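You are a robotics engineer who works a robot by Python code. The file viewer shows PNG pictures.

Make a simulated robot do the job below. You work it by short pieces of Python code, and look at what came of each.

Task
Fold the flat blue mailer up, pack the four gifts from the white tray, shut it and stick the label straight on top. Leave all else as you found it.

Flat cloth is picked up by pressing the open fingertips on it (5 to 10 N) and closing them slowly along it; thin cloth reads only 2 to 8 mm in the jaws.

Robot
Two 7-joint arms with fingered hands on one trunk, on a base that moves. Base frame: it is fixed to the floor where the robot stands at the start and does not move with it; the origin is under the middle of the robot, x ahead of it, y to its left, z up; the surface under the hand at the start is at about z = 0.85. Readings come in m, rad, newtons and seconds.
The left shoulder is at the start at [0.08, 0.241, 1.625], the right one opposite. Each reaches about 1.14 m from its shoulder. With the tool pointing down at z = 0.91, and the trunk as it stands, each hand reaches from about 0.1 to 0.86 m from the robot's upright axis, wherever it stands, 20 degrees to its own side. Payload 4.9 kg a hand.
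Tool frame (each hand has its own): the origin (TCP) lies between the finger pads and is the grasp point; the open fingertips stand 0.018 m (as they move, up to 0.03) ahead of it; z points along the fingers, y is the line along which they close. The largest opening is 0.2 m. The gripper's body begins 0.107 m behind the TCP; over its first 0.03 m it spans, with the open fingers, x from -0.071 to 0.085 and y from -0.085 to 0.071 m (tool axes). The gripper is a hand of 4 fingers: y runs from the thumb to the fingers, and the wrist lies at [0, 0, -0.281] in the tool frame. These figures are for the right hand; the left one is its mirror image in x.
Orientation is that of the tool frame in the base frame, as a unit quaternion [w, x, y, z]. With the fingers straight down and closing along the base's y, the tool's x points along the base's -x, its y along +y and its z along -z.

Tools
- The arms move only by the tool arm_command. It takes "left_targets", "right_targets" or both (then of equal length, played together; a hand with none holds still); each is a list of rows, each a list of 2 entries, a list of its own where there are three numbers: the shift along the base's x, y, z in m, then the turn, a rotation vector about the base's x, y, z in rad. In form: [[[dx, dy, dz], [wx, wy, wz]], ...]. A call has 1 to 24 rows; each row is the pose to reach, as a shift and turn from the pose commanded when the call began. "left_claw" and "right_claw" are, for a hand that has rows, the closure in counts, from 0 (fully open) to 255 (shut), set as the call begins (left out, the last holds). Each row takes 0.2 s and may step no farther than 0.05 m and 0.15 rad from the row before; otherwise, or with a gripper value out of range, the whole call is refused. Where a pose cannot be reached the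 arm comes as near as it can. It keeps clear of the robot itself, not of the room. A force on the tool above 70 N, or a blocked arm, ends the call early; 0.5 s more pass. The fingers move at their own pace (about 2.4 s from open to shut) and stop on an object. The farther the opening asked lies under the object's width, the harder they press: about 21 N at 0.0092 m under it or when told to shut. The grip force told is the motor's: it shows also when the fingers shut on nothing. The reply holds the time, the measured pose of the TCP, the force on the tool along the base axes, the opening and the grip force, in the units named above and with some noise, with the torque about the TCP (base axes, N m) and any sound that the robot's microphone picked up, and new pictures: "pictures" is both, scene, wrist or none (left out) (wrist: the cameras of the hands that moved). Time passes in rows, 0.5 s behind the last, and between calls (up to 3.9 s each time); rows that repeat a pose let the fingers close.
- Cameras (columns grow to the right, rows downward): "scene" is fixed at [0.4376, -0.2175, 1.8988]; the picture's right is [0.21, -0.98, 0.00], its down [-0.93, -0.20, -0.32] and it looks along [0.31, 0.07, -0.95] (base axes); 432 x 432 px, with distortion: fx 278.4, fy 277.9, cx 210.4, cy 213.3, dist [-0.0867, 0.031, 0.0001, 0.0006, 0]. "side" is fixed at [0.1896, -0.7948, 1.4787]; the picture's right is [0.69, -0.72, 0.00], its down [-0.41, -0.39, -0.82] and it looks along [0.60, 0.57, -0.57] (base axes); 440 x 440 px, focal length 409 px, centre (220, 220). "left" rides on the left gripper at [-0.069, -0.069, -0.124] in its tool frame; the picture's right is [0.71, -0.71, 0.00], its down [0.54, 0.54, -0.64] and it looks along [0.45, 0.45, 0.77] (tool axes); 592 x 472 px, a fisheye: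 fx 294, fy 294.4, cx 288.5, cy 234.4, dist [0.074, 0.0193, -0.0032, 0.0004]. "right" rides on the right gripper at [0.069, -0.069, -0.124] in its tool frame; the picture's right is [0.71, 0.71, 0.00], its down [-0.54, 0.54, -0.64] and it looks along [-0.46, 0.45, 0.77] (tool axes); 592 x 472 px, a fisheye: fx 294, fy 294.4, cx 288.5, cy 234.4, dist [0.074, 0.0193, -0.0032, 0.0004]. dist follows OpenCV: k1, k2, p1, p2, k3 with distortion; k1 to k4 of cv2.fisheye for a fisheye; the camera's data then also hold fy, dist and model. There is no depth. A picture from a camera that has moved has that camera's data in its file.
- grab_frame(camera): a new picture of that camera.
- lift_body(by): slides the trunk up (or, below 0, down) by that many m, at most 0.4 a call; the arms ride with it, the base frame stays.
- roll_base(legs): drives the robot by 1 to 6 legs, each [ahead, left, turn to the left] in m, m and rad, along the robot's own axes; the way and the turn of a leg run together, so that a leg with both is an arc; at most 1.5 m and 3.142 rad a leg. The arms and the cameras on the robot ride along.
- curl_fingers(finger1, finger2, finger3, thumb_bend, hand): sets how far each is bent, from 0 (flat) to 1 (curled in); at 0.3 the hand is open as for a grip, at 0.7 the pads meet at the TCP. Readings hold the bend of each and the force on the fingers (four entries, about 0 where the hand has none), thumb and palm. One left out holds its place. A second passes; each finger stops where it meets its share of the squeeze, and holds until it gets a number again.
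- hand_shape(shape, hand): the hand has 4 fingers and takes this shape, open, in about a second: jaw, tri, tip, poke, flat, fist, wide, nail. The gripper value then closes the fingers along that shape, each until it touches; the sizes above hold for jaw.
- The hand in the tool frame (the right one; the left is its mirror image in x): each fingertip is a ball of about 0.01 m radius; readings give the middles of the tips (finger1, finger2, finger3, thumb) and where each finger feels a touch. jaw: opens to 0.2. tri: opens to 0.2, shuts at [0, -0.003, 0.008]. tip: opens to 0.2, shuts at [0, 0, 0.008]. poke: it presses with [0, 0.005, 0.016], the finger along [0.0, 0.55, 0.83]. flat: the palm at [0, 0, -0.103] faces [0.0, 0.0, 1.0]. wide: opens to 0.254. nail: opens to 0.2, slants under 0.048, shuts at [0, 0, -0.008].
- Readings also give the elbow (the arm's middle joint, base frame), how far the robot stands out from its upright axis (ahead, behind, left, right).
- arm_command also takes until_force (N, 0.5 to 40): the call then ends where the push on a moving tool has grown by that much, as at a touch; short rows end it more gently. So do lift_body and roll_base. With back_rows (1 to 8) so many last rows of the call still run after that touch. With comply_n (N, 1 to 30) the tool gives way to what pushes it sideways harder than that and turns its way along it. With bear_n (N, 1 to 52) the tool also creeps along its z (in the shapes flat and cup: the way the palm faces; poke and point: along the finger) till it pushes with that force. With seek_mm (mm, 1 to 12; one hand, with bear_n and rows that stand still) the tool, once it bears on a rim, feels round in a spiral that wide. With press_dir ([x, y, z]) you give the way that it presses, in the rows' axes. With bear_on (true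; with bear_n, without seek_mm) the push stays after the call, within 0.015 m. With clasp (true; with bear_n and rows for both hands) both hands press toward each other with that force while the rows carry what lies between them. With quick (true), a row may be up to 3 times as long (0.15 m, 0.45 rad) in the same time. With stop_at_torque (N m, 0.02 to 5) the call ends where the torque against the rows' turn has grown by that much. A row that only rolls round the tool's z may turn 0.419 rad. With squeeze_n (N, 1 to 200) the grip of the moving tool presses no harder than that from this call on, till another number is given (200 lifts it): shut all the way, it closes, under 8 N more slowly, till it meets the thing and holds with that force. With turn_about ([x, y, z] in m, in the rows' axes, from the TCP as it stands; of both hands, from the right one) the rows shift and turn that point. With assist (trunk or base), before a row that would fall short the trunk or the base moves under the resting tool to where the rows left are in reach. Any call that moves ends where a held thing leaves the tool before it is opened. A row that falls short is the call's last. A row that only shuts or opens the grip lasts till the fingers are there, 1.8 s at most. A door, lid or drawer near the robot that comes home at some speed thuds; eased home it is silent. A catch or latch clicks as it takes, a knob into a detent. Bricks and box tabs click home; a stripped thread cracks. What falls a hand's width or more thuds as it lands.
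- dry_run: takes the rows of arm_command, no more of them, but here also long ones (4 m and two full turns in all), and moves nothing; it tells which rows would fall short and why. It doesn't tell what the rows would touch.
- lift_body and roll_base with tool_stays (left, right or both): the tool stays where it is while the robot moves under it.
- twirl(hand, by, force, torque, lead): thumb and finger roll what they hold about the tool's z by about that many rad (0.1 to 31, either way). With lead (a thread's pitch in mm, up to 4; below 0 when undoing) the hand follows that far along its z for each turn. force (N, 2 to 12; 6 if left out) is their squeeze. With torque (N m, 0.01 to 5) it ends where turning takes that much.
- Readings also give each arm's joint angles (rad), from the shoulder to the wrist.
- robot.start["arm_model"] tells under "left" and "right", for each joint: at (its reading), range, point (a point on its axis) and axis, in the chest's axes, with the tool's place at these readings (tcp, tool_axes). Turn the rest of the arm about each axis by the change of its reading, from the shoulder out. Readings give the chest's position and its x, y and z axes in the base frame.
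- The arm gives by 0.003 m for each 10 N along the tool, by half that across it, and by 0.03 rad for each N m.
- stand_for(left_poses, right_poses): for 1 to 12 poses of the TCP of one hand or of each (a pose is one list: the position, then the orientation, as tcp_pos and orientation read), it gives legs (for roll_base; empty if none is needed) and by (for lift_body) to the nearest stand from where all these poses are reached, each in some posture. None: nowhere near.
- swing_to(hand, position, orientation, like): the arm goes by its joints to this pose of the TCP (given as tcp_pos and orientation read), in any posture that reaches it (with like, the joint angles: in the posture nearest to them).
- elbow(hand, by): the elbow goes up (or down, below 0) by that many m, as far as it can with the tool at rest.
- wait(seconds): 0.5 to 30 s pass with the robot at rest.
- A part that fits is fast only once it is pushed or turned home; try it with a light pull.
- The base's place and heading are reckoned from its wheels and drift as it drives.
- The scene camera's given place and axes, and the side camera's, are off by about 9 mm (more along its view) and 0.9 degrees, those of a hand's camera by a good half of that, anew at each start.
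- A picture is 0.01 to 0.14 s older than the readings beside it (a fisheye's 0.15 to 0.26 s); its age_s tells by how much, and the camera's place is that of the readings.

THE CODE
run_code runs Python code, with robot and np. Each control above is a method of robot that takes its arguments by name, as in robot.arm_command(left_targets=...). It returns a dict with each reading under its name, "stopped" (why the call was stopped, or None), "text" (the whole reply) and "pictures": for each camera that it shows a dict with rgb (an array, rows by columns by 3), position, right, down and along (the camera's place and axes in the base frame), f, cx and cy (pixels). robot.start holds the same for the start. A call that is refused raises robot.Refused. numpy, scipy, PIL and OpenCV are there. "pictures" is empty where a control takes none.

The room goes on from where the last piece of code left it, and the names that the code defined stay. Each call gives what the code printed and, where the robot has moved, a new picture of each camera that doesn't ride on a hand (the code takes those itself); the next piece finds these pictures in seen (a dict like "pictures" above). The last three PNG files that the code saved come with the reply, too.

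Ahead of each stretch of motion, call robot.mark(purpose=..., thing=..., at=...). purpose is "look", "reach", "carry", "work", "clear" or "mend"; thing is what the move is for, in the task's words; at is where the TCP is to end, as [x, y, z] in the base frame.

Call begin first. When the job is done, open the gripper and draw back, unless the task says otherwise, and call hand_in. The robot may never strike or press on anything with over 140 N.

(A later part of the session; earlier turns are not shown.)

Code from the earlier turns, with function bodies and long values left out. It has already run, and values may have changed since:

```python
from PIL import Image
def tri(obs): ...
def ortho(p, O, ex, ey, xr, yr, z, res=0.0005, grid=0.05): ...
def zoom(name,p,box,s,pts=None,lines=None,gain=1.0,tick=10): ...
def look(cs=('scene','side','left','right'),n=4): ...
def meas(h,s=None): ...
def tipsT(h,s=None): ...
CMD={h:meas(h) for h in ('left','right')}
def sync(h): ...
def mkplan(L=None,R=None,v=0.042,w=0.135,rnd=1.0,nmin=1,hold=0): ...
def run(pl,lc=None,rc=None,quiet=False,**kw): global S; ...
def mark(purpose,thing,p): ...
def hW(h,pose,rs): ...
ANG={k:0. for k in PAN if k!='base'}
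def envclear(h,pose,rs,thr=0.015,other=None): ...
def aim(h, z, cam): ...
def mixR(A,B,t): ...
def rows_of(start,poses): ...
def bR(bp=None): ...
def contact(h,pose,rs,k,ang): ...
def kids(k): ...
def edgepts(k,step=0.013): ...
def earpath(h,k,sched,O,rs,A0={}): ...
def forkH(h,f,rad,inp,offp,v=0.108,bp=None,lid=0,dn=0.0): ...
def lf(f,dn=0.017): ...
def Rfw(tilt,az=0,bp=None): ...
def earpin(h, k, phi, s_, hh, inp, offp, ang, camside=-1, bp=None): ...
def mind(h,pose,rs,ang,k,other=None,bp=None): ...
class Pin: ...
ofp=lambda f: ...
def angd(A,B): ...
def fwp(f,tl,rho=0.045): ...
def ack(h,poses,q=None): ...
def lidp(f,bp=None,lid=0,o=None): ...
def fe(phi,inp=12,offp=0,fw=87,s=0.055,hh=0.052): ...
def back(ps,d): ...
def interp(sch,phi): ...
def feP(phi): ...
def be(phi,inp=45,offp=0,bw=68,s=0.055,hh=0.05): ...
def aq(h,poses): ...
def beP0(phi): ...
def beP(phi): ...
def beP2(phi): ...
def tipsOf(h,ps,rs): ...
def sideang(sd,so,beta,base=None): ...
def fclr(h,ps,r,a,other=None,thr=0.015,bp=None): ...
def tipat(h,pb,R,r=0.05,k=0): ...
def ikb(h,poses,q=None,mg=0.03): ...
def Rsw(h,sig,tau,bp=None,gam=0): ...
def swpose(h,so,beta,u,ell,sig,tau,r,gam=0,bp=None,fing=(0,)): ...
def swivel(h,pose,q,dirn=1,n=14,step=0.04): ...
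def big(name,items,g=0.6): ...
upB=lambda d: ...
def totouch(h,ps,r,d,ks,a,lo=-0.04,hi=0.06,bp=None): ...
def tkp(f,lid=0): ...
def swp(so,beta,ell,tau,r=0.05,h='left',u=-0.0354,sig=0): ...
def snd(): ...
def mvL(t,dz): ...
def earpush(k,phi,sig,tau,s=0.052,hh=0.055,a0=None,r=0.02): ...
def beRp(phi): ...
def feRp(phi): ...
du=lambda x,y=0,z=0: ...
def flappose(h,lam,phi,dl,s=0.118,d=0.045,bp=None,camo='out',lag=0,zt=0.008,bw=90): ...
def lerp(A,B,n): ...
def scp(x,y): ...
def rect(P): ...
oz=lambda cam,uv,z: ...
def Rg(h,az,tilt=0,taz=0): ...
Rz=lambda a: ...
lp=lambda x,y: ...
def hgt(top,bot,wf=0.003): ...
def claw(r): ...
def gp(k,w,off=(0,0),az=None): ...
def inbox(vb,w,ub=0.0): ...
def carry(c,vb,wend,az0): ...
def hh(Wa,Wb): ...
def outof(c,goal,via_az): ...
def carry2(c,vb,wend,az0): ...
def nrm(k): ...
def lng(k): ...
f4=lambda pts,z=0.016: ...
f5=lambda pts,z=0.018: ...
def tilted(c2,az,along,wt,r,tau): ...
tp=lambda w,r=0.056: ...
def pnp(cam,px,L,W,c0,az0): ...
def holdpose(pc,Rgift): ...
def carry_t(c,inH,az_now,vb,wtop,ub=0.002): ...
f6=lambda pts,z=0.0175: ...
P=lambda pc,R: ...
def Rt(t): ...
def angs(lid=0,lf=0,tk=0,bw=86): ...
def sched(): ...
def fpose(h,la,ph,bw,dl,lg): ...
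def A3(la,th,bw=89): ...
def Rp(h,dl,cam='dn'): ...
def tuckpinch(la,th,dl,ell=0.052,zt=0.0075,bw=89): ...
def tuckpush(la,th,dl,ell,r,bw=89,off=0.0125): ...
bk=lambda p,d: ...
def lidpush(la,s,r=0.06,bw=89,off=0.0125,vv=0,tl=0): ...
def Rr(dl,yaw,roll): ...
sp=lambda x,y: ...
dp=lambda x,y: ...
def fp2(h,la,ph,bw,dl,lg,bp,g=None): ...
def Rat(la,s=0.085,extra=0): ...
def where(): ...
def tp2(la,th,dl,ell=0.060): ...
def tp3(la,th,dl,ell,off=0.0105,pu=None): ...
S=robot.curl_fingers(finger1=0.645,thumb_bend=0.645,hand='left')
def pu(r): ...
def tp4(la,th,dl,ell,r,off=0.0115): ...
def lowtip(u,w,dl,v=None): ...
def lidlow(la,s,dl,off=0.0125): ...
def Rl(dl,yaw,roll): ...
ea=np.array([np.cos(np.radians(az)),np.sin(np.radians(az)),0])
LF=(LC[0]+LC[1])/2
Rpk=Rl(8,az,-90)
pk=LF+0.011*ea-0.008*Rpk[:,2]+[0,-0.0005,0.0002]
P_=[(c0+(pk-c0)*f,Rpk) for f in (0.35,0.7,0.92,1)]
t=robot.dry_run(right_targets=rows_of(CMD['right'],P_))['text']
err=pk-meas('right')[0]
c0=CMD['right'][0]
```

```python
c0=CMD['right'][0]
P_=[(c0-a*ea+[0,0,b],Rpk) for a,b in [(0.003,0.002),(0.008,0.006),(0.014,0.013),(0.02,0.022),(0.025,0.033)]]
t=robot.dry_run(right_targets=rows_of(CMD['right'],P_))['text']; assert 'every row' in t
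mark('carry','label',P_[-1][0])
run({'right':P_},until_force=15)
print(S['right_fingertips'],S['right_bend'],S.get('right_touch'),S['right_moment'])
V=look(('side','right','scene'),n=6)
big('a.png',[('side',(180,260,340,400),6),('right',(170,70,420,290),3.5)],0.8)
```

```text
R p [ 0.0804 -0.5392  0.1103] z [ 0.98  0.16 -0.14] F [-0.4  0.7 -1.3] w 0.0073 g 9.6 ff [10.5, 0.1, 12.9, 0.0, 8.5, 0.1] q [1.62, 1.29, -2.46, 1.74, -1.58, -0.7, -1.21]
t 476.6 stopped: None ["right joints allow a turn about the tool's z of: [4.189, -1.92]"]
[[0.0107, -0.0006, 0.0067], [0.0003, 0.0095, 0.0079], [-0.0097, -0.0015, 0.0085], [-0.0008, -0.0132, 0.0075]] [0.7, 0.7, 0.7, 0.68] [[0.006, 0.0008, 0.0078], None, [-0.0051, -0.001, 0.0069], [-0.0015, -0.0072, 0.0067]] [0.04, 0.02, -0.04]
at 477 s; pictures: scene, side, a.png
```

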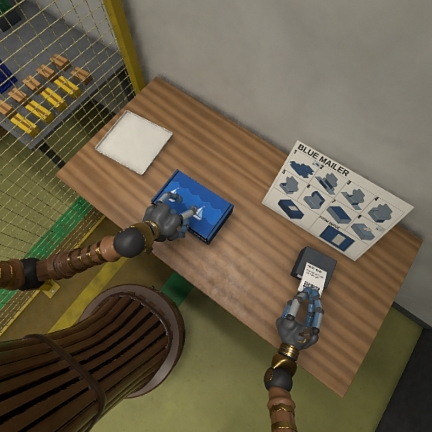

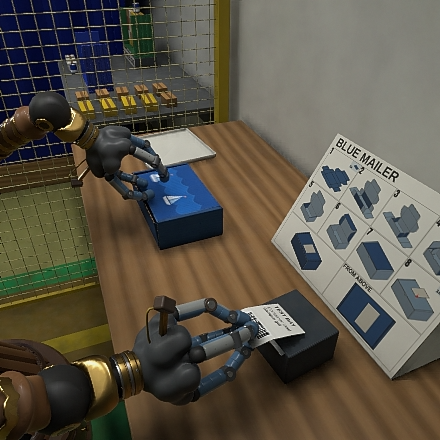

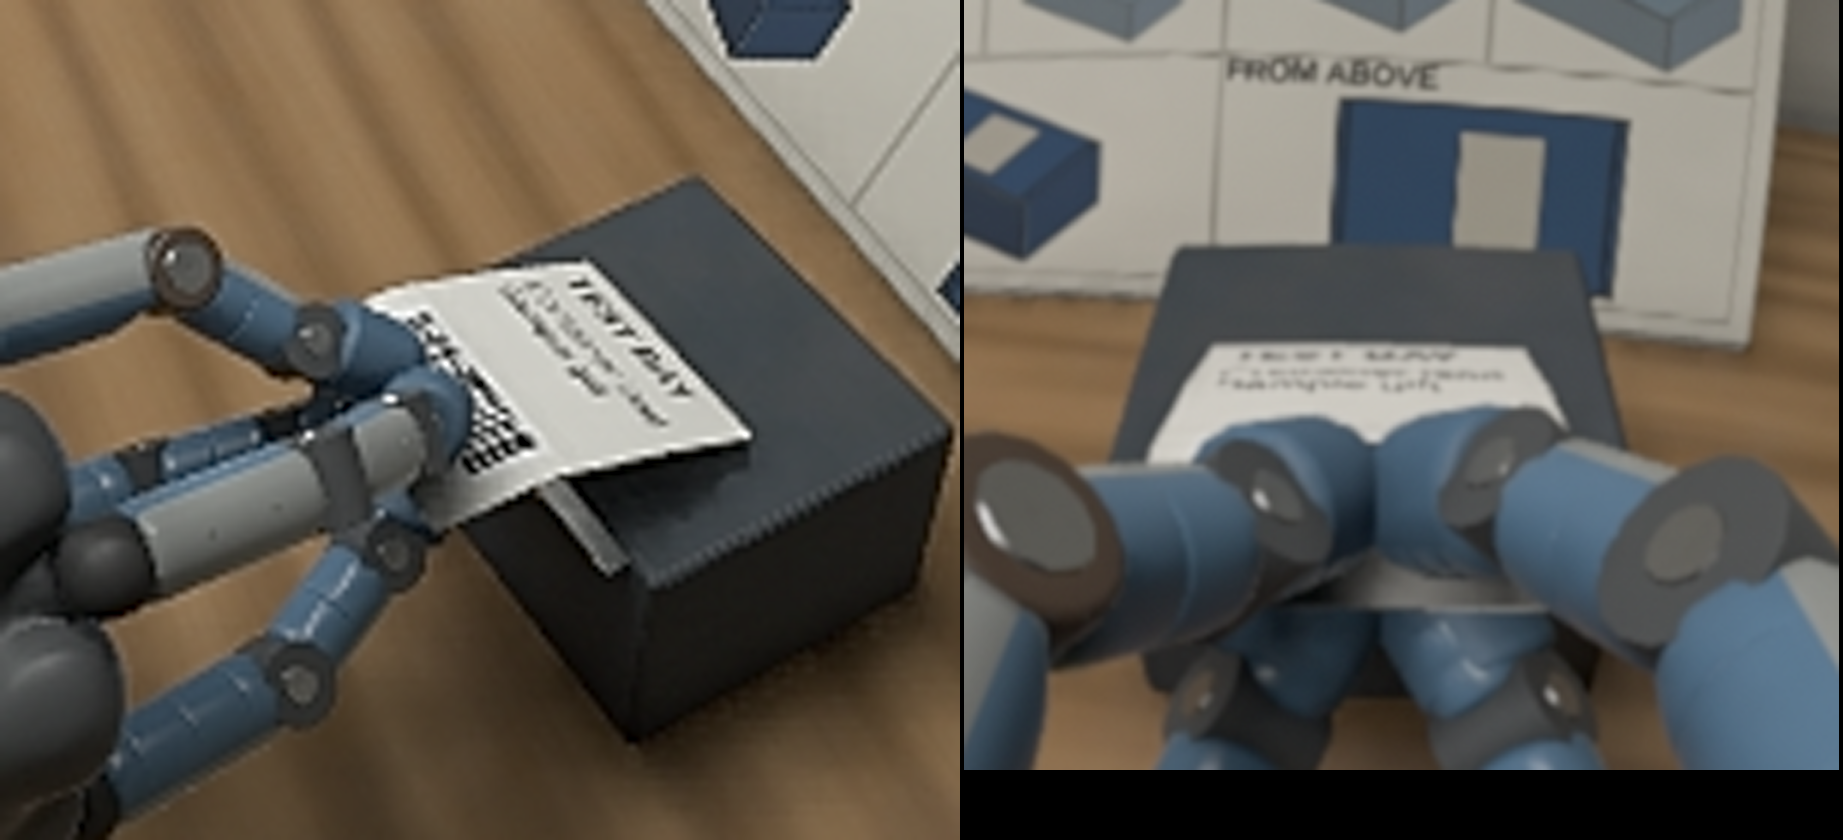

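```python
zoom('a.png',V['side'],(230,285,320,360),12)
zoom('b.png',V['scene'],(290,252,340,305),16)
A=[tri([(V['side'],(277.5,303)),(V['right'],(240.6-2.5,168.3+3.5))]),tri([(V['side'],(305.2,332.6)),(V['right'],(330.9-2.5,169+3.5))])]
print(A)
pm,Rm=meas('right')
for X,_ in A: print((X-pm).round(4))
d=A[0][0]-A[1][0]; print(np.linalg.norm(d),np.degrees(np.arctan2(-d[0],d[1])),np.degrees(np.arctan2(Rm[1,2],Rm[0,2])))
V.update(look(('left',)))
ims=[ortho(V[c],(0,0),(1,0,0),(0,1,0),(0.0,0.22),(-0.19,0.14),0.083,0.0004) for c in ('side','scene')]
Image.fromarray(np.concatenate(ims,1)).save('c.png')
```

```text
[(array([ 0.17640315, -0.48322697,  0.07958358]), [array([0. , 0.7]), array([-1. , -1.2])]), (array([ 0.1882    , -0.55985314,  0.08010477]), [array([-0.1,  0.6]), array([-0.5, -1. ])])]
[ 0.096   0.056  -0.0307]
[ 0.1078 -0.0207 -0.0302]
0.0775306920400108 8.752160394079606 9.112592361135555
at 477 s; pictures: a.png, b.png, c.png
```

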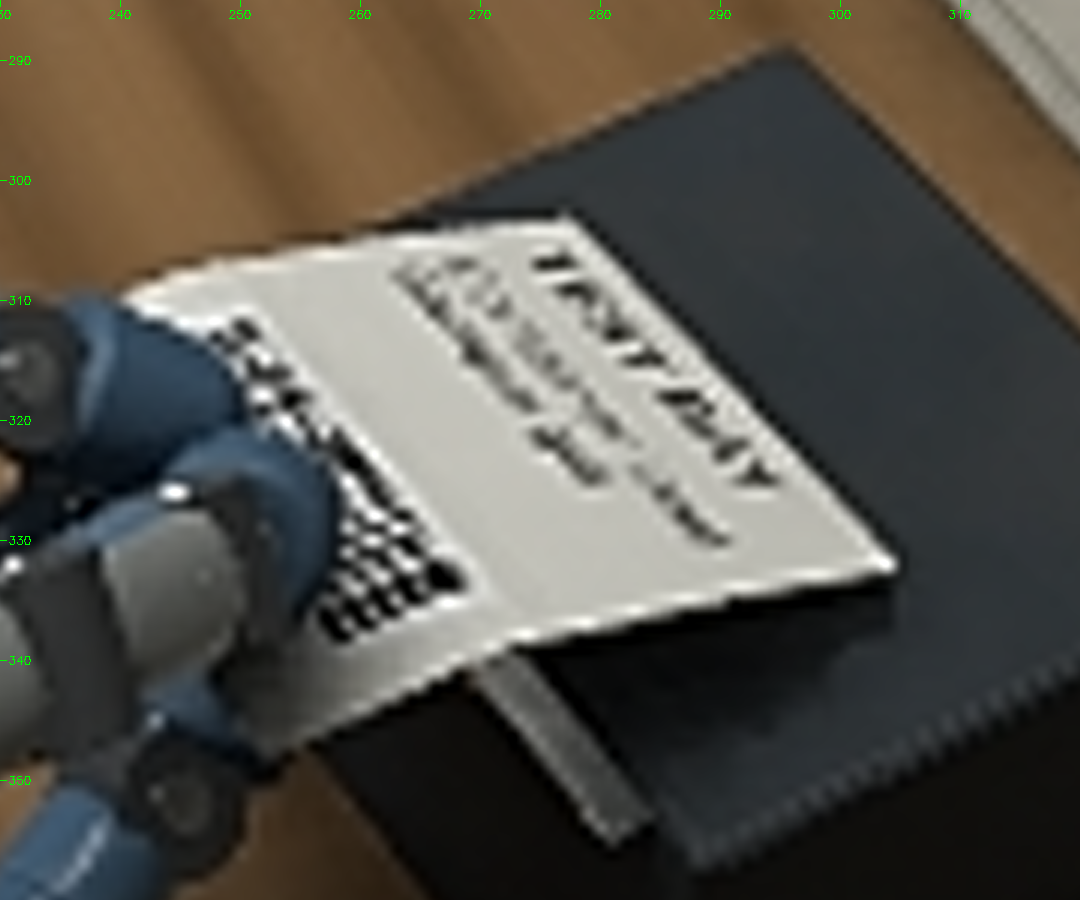

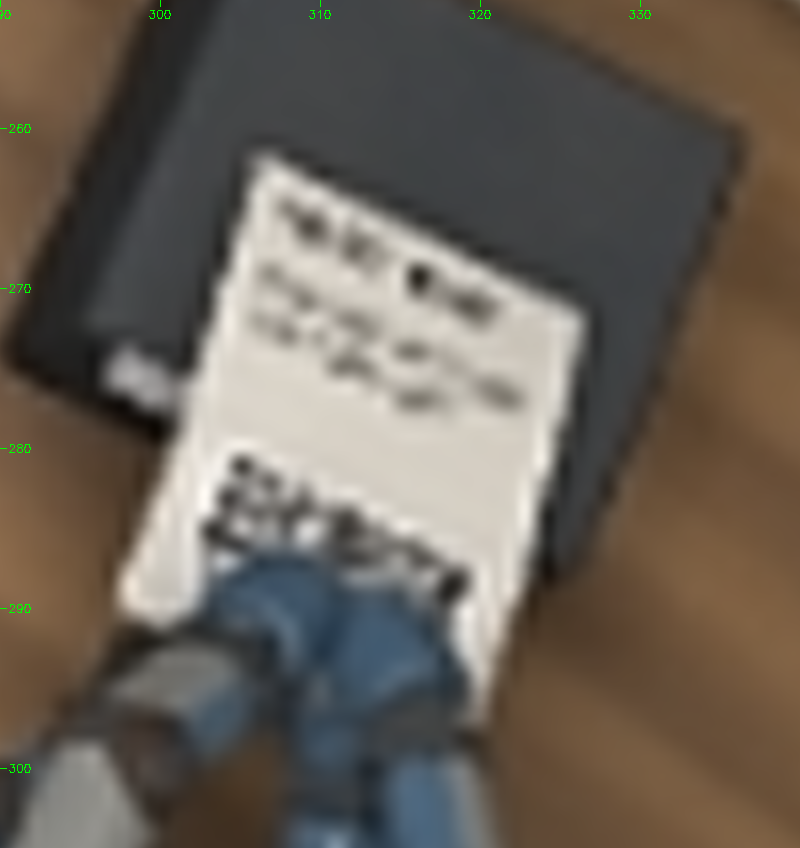

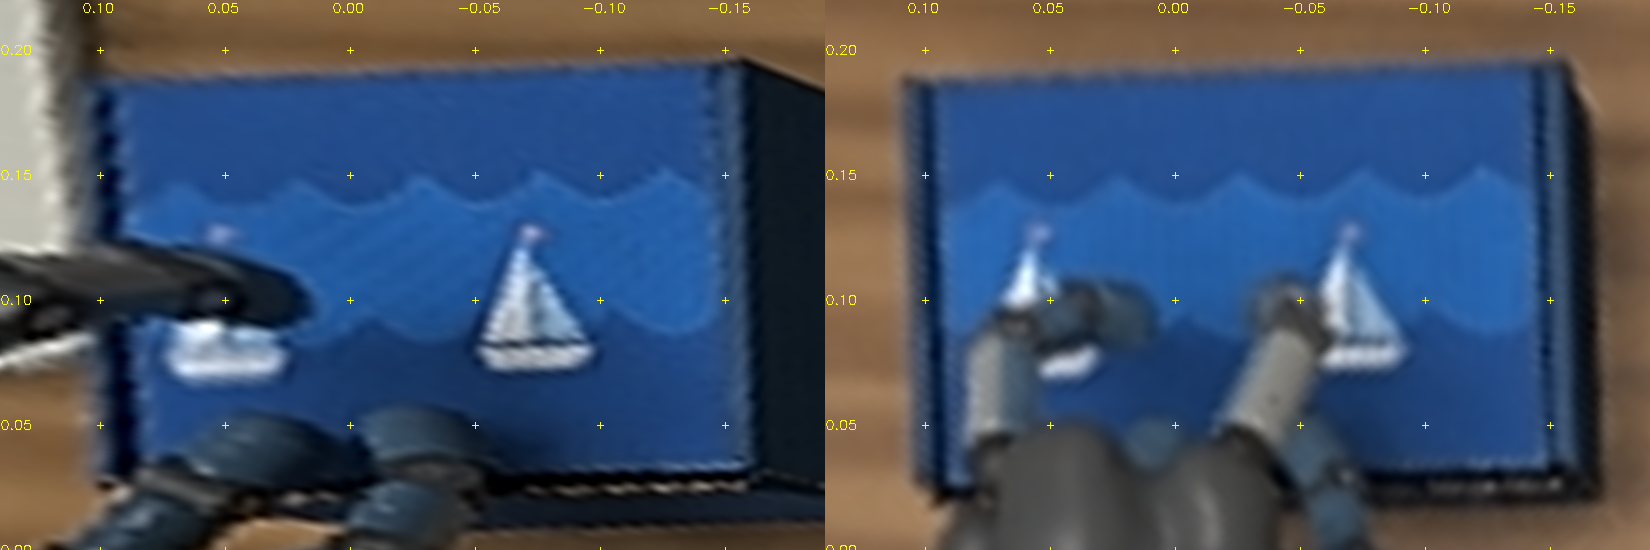

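```python
BP=np.array([0.1103,-0.027,1.8]); ANG['lid']=92; ANG['tk']=90
LT=np.array([BP[0],BP[1],0])+bR()@np.array([0.0,-0.019,0]); print(LT)
def Lv(dl,tl=0):
    z=bR()@np.array([np.cos(np.radians(dl)),0,-np.sin(np.radians(dl))])
    return aim('left',z,bR()@np.array([0,1.,0]))
def Lpress(du_,w,dl,r=0.0325,pair=True):
    R=Lv(dl); tt=np.array(tipsOf('left',(np.zeros(3),R),[r]*4))
    ref=tt[np.argsort(tt@bR()[:,0])[:2]].mean(0) if pair else tt.mean(0)
    return (LT+bR()@np.array([du_,0,0])+[0,0,w]-ref,R)
sync('left'); sync('right')
Lh=Lpress(0.047,0.135,80)
cl=CMD['left']
wl=[(cl[0]+[0.02,0.005,0.03],mixR(cl[1],Lh[1],0.12)),(np.array([0.14,-0.02,0.17]),mixR(cl[1],Lh[1],0.55)),Lh]
Rpl=Rl(16,BP[2]+0.3,-90)
hovR=(LT+bR()@np.array([0.0575-0.0995,-0.0013,0])+[0,0,0.083+0.045+0.014],Rpl)
cr=CMD['right']
wr=[(cr[0]+[-0.02,0.03,0.035],Rl(9,8,-90)),(np.array([0.04,-0.36,0.165]),Rl(12,6,-90)),(np.array([0.05,-0.17,0.165]),Rl(15,3,-90)),hovR]
pL=mkplan(L=wl)['left']; pR=mkplan(R=wr,v=0.032)['right']; print(len(pL),len(pR))
n=max(len(pL),len(pR)); pL+= [pL[-1]]*(n-len(pL)); pR=[cr]*(n-len(pR))+pR
Q,E,el=aq('left',pL); print('L',Q[-1].round(2),el[-1].round(2),E.max(),np.abs(Q[:,5]).min(), el[:,1].min())
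QR,E,elR=aq('right',pR); print('R',QR[-1].round(2),elR[-1].round(2),E.max(),np.abs(QR[:,5]).min())
AC=A3(90,90,89.5)
for i in range(n):
    WL=hW('left',pL[i],[0.034]*4); WR=hW('right',pR[i],[0.012]*4)
    D=np.linalg.norm(WL[:,None,:3]-WR[None,:,:3],axis=2)-WL[:,None,3]-WR[None,:,3]
    print(i,pL[i][0].round(3),pR[i][0].round(3),round(D.min(),3),fclr('left',pL[i],0.034,AC,thr=0.012),{k:v for k,v in fclr('right',pR[i],0.012,AC,thr=0.02).items() if k[:2] in('f2','bo')},envclear('right',pR[i],[0.012]*4))
print(robot.dry_run(left_targets=rows_of(CMD['left'],pL),right_targets=rows_of(CMD['right'],pR))['text'][:300])
```

```text
[ 0.1108968  -0.04599062  0.        ]
13 17
L [ 1.87 -1.15 -1.62  1.5  -1.1  -1.42 -2.67] [-0.32 -0.17  0.43] 0.08687807028259471 1.413509390157519 -0.16751517529736873
R [ 1.08  0.58 -2.21  2.03 -0.8  -1.28 -2.54] [-0.34 -0.45  0.22] 0.00019154244544348912 0.6480404595737296
0 [ 0.068 -0.023  0.145] [ 0.069 -0.52   0.131] 0.388 {} {} {}
1 [ 0.08  -0.021  0.156] [ 0.06  -0.497  0.144] 0.365 {} {} {}
2 [ 0.092 -0.021  0.161] [ 0.055 -0.469  0.151] 0.336 {} {} {}
3 [ 0.103 -0.021  0.163] [ 0.051 -0.439  0.155] 0.307 {} {} {}
4 [ 0.115 -0.02   0.165] [ 0.047 -0.409  0.159] 0.279 {} {} {}
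5 [ 0.127 -0.02   0.167] [ 0.043 -0.379  0.162] 0.254 {} {} {}
6 [ 0.137 -0.021  0.168] [ 0.041 -0.349  0.164] 0.227 {} {} {}
7 [ 0.146 -0.024  0.167] [ 0.042 -0.319  0.165] 0.199 {} {} {}
8 [ 0.152 -0.028  0.163] [ 0.044 -0.288  0.165] 0.17 {} {} {}
9 [ 0.159 -0.032  0.159] [ 0.045 -0.258  0.165] 0.143 {} {} {}
10 [ 0.166 -0.036  0.155] [ 0.047 -0.228  0.165] 0.115 {} {} {}
11 [ 0.172 -0.04   0.151] [ 0.049 -0.197  0.165] 0.089 {} {} {}
12 [ 0.179 -0.044  0.147] [ 0.051 -0.167  0.163] 0.065 {} {} {}
13 [ 0.179 -0.044  0.147] [ 0.055 -0.137  0.159] 0.045 {} {} {}
14 [ 0.179 -0.044  0.147] [ 0.06  -0.108  0.153] 0.035 {} {} {}
15 [ 0.179 -0.044  0.147] [ 0.064 -0.078  0.148] 0.034 {} {} {}
16 [ 0.179 -0.044  0.147] [ 0.069 -0.049  0.142] 0.043 {} {} {}
every row is in reach
left fingertips at the last pose, as now bent (base frame): [[0.834, -0.071, 0.982], [0.813, -0.119, 0.983], [0.861, -0.139, 0.992], [0.881, -0.091, 0.992]]
right fingertips at the last pose, as now bent (base frame): [[0.748, -0.074, 0.997], [0.745, -0.074, 0.982], [0.751, -0.
at 477 s; pictures: scene, side
```

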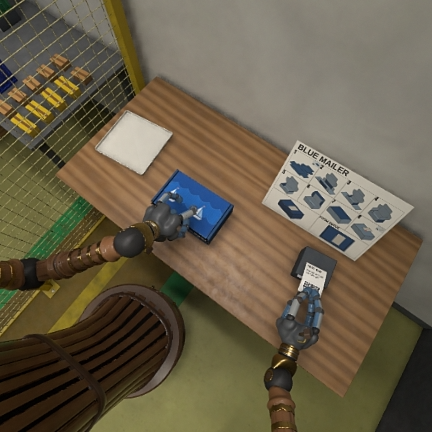

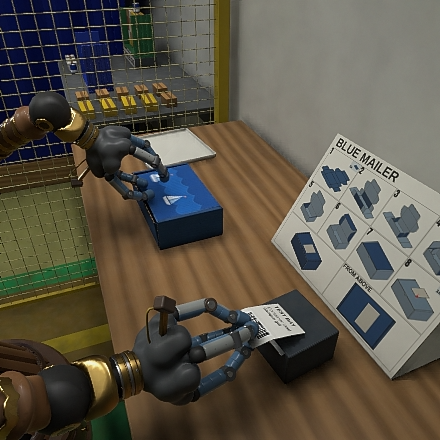

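```python
def Ly(dl,yaw):
    return Rz(yaw)@Rp('left',dl)
cands={'a':[(cl[0]+[0.02,0.005,0.03],Ly(46,-14)),(np.array([0.12,-0.02,0.165]),Ly(48,-55)),(np.array([0.16,-0.035,0.16]),mixR(Ly(48,-75),Lh[1],0.5)),Lh],
       'b':[(cl[0]+[0.02,0.005,0.03],Ly(44,-16)),(np.array([0.12,-0.02,0.165]),Ly(40,-65)),(np.array([0.16,-0.035,0.16]),mixR(Ly(45,-90),Lh[1],0.4)),Lh],
       'c':[(cl[0]+[0.02,0.005,0.03],Ly(46,-14)),(np.array([0.12,-0.02,0.165]),Ly(52,-45)),Lh]}
for k,wl in cands.items():
    pL=mkplan(L=wl)['left']; Q,E,el=aq('left',pL)
    print(k,len(pL),Q[-1].round(2),el[-1].round(2),E.max().round(4),np.abs(Q[:,5]).min().round(2),np.abs(Q[:,5]).max().round(2),el[:,1].min().round(2),el[:,1].max().round(2))
    print(np.c_[Q,el][::3].round(2))
```

```text
a 15 [ 0.32  1.09 -1.43  1.48  0.92 -1.57 -1.24] [-0.09  0.3   0.41] 0.0001 1.28 1.57 0.23 0.39
[[ 1.01  0.11 -1.64  2.13 -0.26 -1.44 -0.3  -0.42  0.23  0.17]
 [ 0.96  0.31 -1.5   2.12  0.21 -1.37 -0.59 -0.37  0.3   0.19]
 [ 0.89  0.54 -1.41  1.98  0.67 -1.28 -0.89 -0.31  0.37  0.23]
 [ 0.69  0.79 -1.35  1.79  0.91 -1.34 -1.11 -0.21  0.39  0.3 ]
 [ 0.48  0.99 -1.38  1.6   0.97 -1.47 -1.24 -0.13  0.35  0.37]]
b 17 [ 0.33  1.25 -1.62  1.48  1.09 -1.43 -1.15] [-0.07  0.31  0.47] 0.0 0.98 1.43 0.25 0.45
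[[ 1.06  0.16 -1.73  2.13 -0.25 -1.43 -0.23 -0.42  0.25  0.17]
 [ 1.11  0.38 -1.7   2.14  0.2  -1.26 -0.5  -0.38  0.34  0.19]
 [ 1.05  0.62 -1.62  2.01  0.72 -1.04 -0.85 -0.32  0.42  0.25]
 [ 0.87  0.85 -1.55  1.82  1.14 -1.02 -1.21 -0.24  0.45  0.32]
 [ 0.62  1.06 -1.51  1.62  1.26 -1.19 -1.37 -0.14  0.41  0.4 ]
 [ 0.41  1.21 -1.59  1.53  1.13 -1.36 -1.2  -0.09  0.34  0.45]]
c 14 [ 0.31  1.04 -1.37  1.48  0.87 -1.62 -1.28] [-0.1   0.3   0.39] 0.0001 1.39 1.62 0.23 0.36
[[ 1.01  0.11 -1.63  2.13 -0.26 -1.44 -0.3  -0.42  0.23  0.17]
 [ 0.87  0.34 -1.42  2.1   0.22 -1.42 -0.56 -0.35  0.3   0.19]
 [ 0.74  0.59 -1.33  1.95  0.61 -1.41 -0.79 -0.27  0.36  0.25]
 [ 0.55  0.82 -1.32  1.77  0.75 -1.51 -0.97 -0.18  0.35  0.31]
 [ 0.37  0.99 -1.35  1.56  0.85 -1.59 -1.19 -0.12  0.32  0.37]]
at 477 s; pictures: none, as the robot has not moved
```

```python
Lh=Lpress(0.047,0.14,80)
wl=cands['a'][:3]+[Lh]
pL=mkplan(L=wl)['left']; pR=mkplan(R=wr,v=0.03)['right']; print(len(pL),len(pR))
n=max(len(pL),len(pR)); pL+= [pL[-1]]*(n-len(pL)); pR=[cr]*(n-len(pR))+pR
dm=[]
for i in range(n):
    WL=hW('left',pL[i],[0.034]*4); WR=hW('right',pR[i],[0.012]*4)
    dm.append(round((np.linalg.norm(WL[:,None,:3]-WR[None,:,:3],axis=2)-WL[:,None,3]-WR[None,:,3]).min(),3))
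    c=fclr('left',pL[i],0.034,AC,thr=0.012)
    if c: print(i,c)
print(dm)
t=robot.dry_run(left_targets=rows_of(CMD['left'],pL),right_targets=rows_of(CMD['right'],pR))['text']; assert 'every row' in t and min(dm)>0.025
mark('carry','label',hovR[0])
run({'left':pL,'right':pR},lc=claw(0.0325))
V=look(n=6)
big('a.png',[('side',(100,120,260,270),6),('scene',(130,150,260,270),7)],0.7)
big('b.png',[('left',(0,0,592,472),1.6),('right',(0,0,592,472),1.6)],0.7)
```

```text
15 18
[np.float64(0.392), np.float64(0.374), np.float64(0.351), np.float64(0.326), np.float64(0.302), np.float64(0.279), np.float64(0.256), np.float64(0.229), np.float64(0.2), np.float64(0.171), np.float64(0.144), np.float64(0.12), np.float64(0.092), np.float64(0.066), np.float64(0.045), np.float64(0.038), np.float64(0.037), np.float64(0.045)]
L p [ 0.1789 -0.0419  0.1517] z [ 0.17  0.   -0.99] F [-0.  -0.1  0.3] w 0.0452 g 0.2 ff [0.0, 0.0, 0.0, 0.0, 0.0, 0.0] q [0.34, 1.09, -1.43, 1.52, 0.92, -1.6, -1.22]
R p [ 0.0684 -0.0496  0.1411] z [ 0.96  0.03 -0.27] F [-0.4  1.1  0.8] w 0.0069 g 9.2 ff [11.8, 0.0, 16.4, 0.1, 10.4, 0.0] q [1.11, 0.57, -2.25, 2.05, -0.82, -1.29, -2.54]
t 480.7 stopped: None ["left joints allow a turn about the tool's z of: [1.92, -4.887]", "right joints allow a turn about the tool's z of: [5.76, -1.571]"]
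at 481 s; pictures: scene, side, a.png, b.png
```

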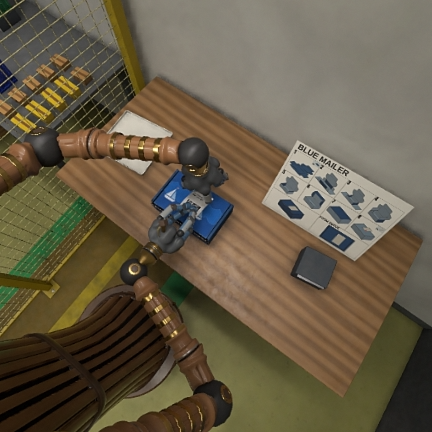

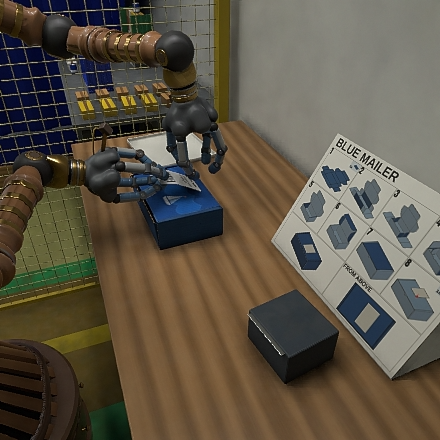

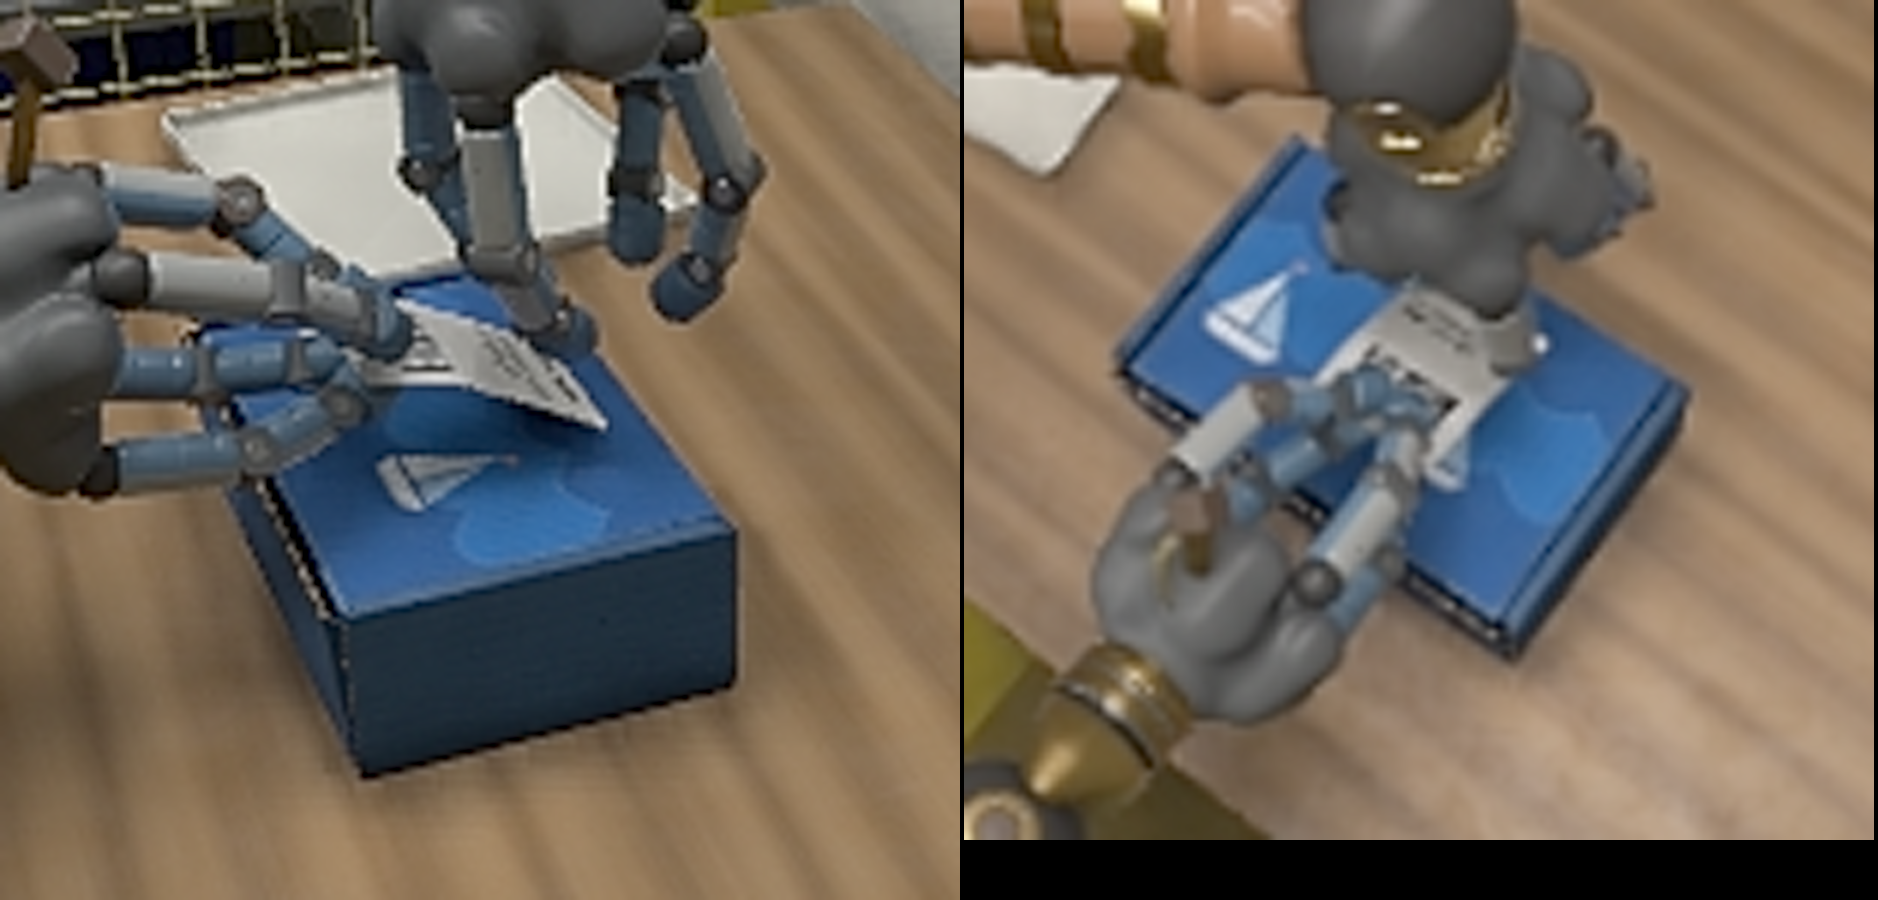

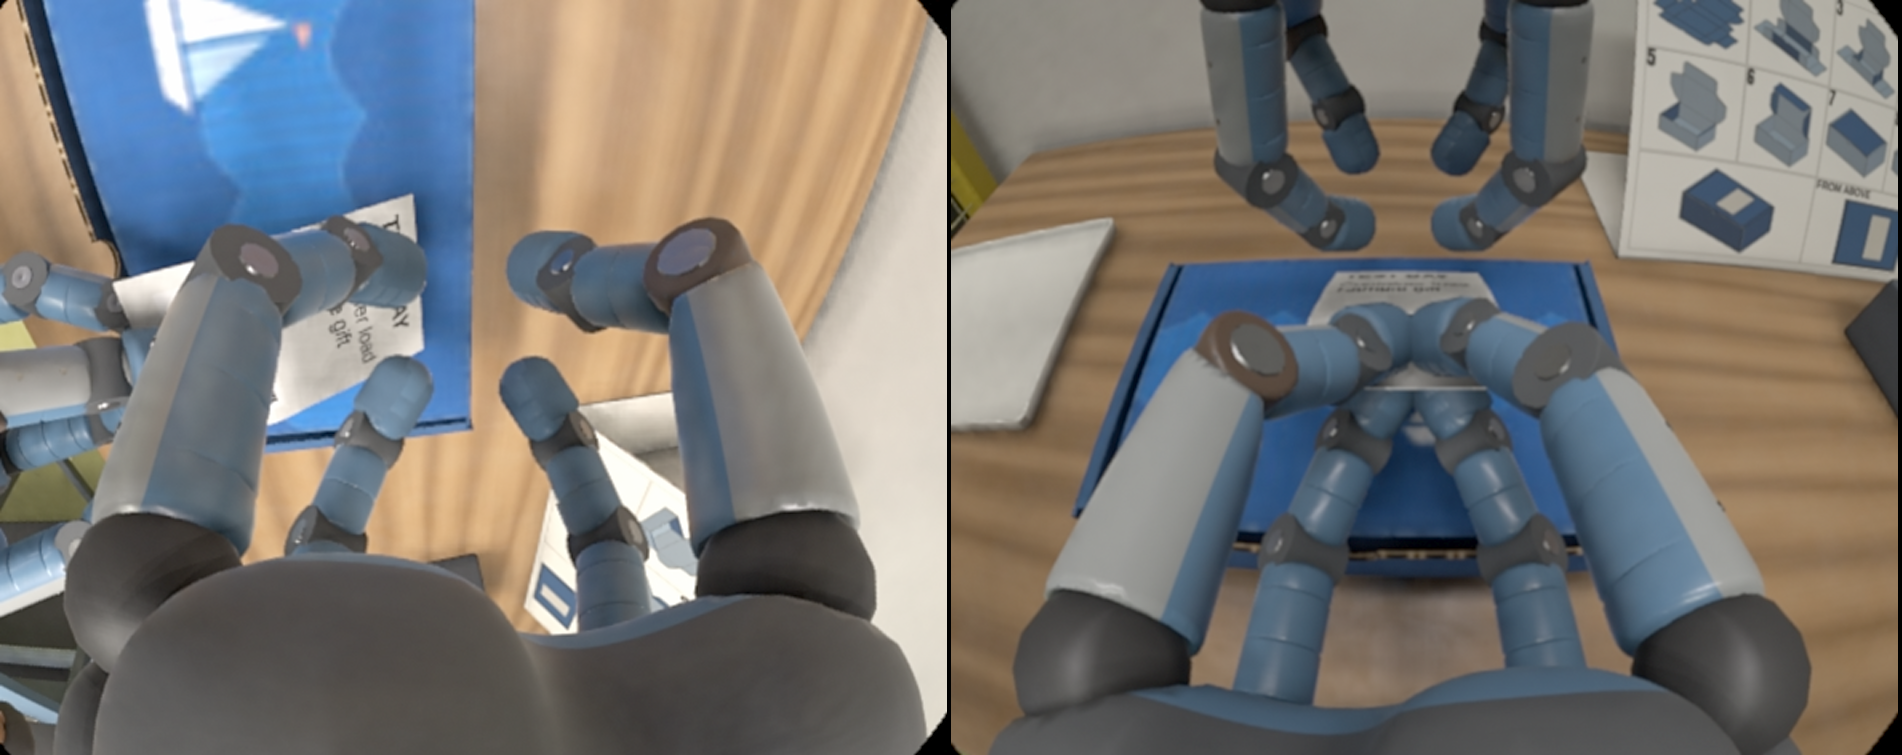

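```python
ims=[ortho(V['left'],(0,0),(1,0,0),(0,1,0),(0.02,0.22),(-0.19,0.14),z,0.0004) for z in (0.083,0.097)]
Image.fromarray(np.concatenate(ims,1)).save('a.png')
zoom('b.png',V['right'],(120,140,420,260),6,gain=1.5)
zoom('c.png',V['left'],(200,100,320,290),6,gain=1.1)
```

```text
at 481 s; pictures: a.png, b.png, c.png
```

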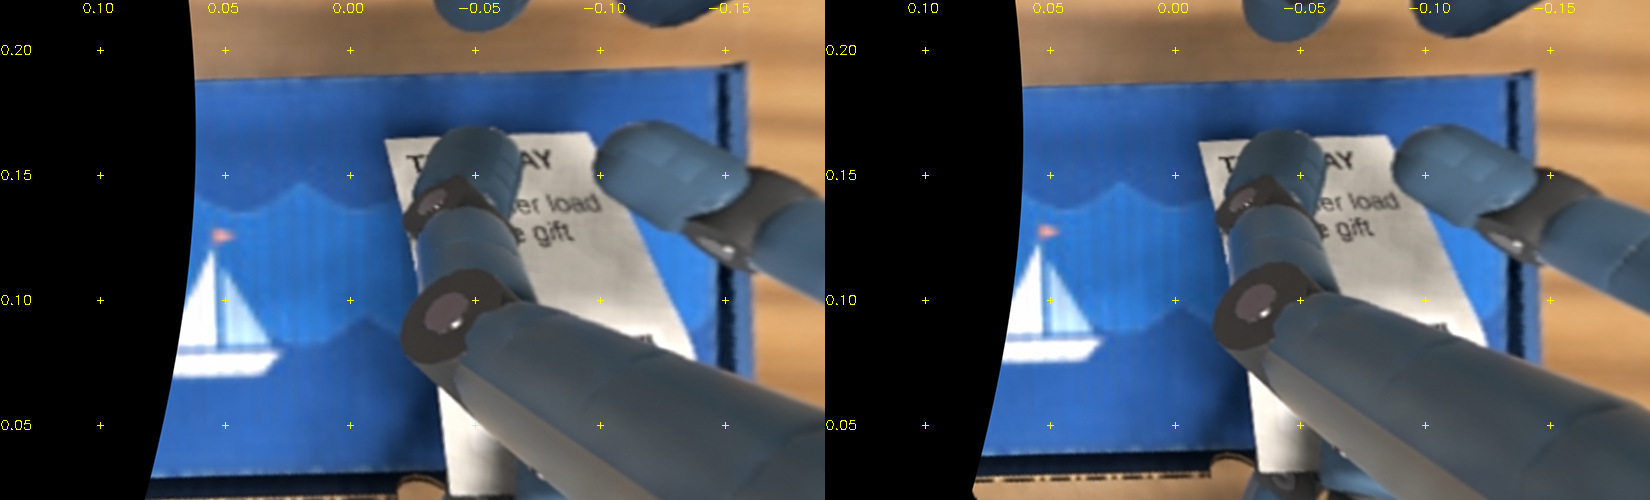

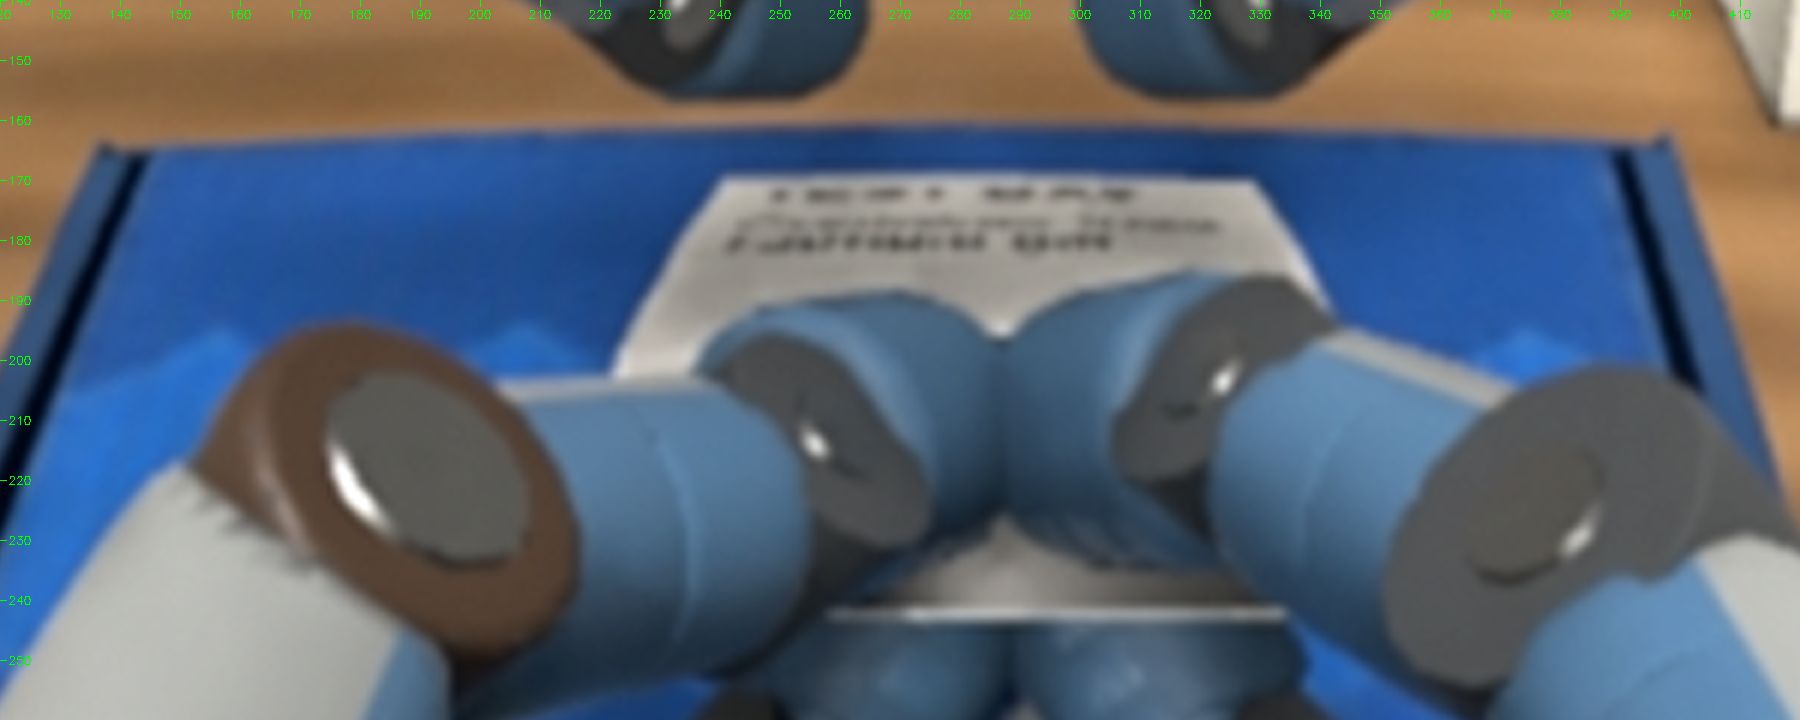

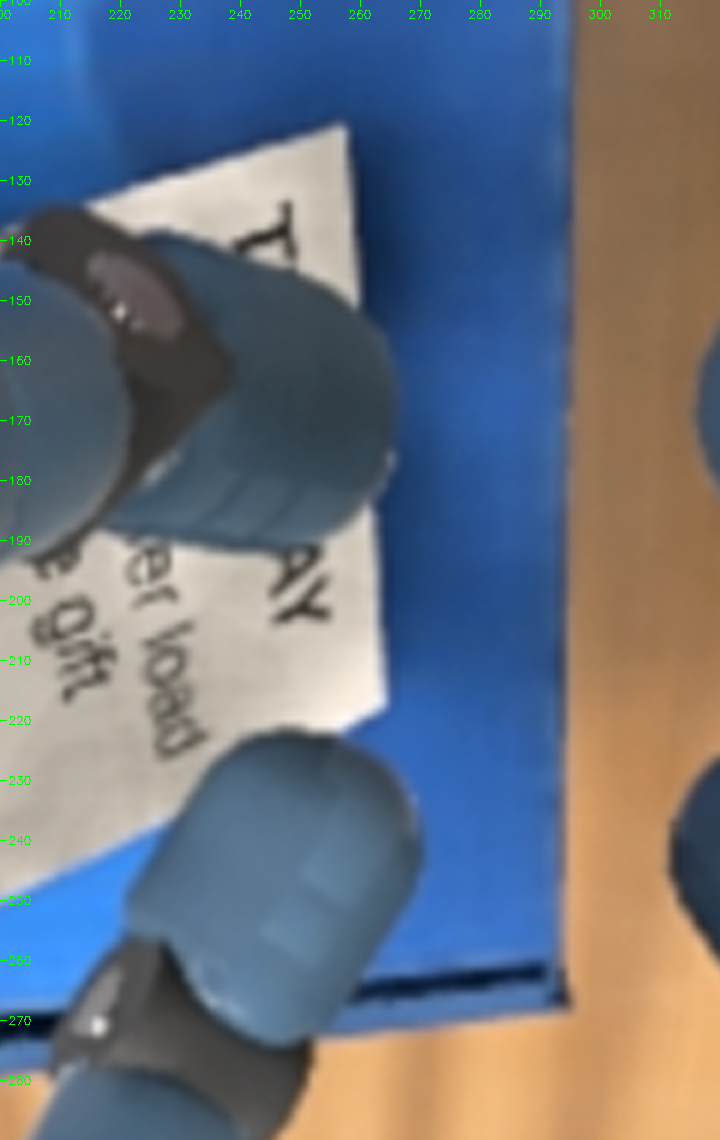

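```python
sync('left'); sync('right')
print(tipsT('left').round(4),tipsT('right').mean(0).round(4))
cr=CMD['right']; cl=CMD['left']
R2=Rz(-0.5)@cr[1]
pR=[(cr[0]+d,R2) for d in np.array([[0,0.002,-0.003],[0,0.0037,-0.007],[0,0.004,-0.011],[-0.0006,0.004,-0.015],[-0.0012,0.004,-0.018],[-0.0015,0.004,-0.0195]])]
tl=tipsT('left'); near=tl[np.argsort(tl[:,0])[:2]].mean(0); print(near)
goal=np.array([0.153,-0.0455,0.0885])
dl_=goal-near
pL=[(cl[0]+np.r_[dl_[:2]*min(1,f*2.2),dl_[2]*f],cl[1]) for f in np.linspace(0,1,12)[1:]]
pR+=[pR[-1]]*(len(pL)-len(pR))
print({k:v for k,v in fclr('right',pR[-1],0.012,AC,thr=0.02).items()},{k:v for k,v in fclr('right',pR[-1],0.022,AC,thr=0.02).items()})
WR=hW('right',pR[-1],[0.012]*4); print(fclr('left',pL[-1],0.0325,AC,other=WR,thr=0.008))
t=robot.dry_run(left_targets=rows_of(CMD['left'],pL),right_targets=rows_of(CMD['right'],pR))['text']; assert 'every row' in t
mark('carry','label',pR[-1][0])
run({'left':pL,'right':pR},until_force=6)
print(tipsT('left').round(4))
V=look(n=6)
big('a.png',[('side',(100,120,260,270),6),('right',(100,100,450,380),2.6)],0.7)
ims=[ortho(V[c],(0,0),(1,0,0),(0,1,0),(0.0,0.22),(-0.19,0.14),0.083,0.0004) for c in ('left','side')]
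Image.fromarray(np.concatenate(ims,1)).save('b.png')
```

```text
[[ 0.1576 -0.0189  0.1397]
 [ 0.1587 -0.0655  0.1398]
 [ 0.2027 -0.0636  0.1477]
 [ 0.2024 -0.018   0.1474]] [ 0.0755 -0.0488  0.1399]
[ 0.15812897 -0.042198    0.13975577]
{'f2:fw': 5, 'f2:lid': 5, 'f2:tk': 5, 'f3:fw': 4, 'f3:lid': 5, 'f3:tk': 5} {'f2:fw': 0, 'f2:lid': 1, 'f2:tk': 1, 'f3:fw': 0, 'f3:lid': 1, 'f3:tk': 1}
{'f1:lid': -8, 'f2:lid': -7, 'f3:bw': 1, 'f3:lid': 1, 'th:bw': 1, 'th:lid': 1, 'other': 31}
L p [ 0.1747 -0.0451  0.1088] z [ 0.17  0.   -0.99] F [-1.4  0.1  1.7] w 0.0457 g 0.0 ff [0.5, 1.1, 0.1, 0.0, 0.0, 0.1] q [0.33, 1.05, -1.48, 1.48, 0.89, -1.53, -1.23]
R p [ 0.0669 -0.0457  0.1223] z [ 0.96  0.02 -0.27] F [ 0.3 -0.7 -0.6] w 0.0065 g 11.9 ff [10.9, 0.1, 16.3, 0.0, 9.8, 0.0] q [1.1, 0.56, -2.26, 2.0, -0.85, -1.28, -2.5]
t 483.4 stopped: stopped in row 11 (left hand): the force on the tool changed by as much as was asked; the commanded pose now lies on the row's line, as far along as the tool got ["left joints allow a turn about the tool's z of: [1.92, -4.887]", "right joints allow a turn about the tool's z of: [5.76, -1.571]", "stopped in row 11 (left hand): the force on the tool changed by as much as was asked; the commanded pose now lies on the row's line, as far along as the tool got"]
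[[ 0.1534 -0.0221  0.0968]
 [ 0.1545 -0.0687  0.097 ]
 [ 0.1985 -0.0668  0.1047]
 [ 0.1983 -0.0212  0.1045]]
at 483 s; pictures: scene, side, a.png, b.png
```

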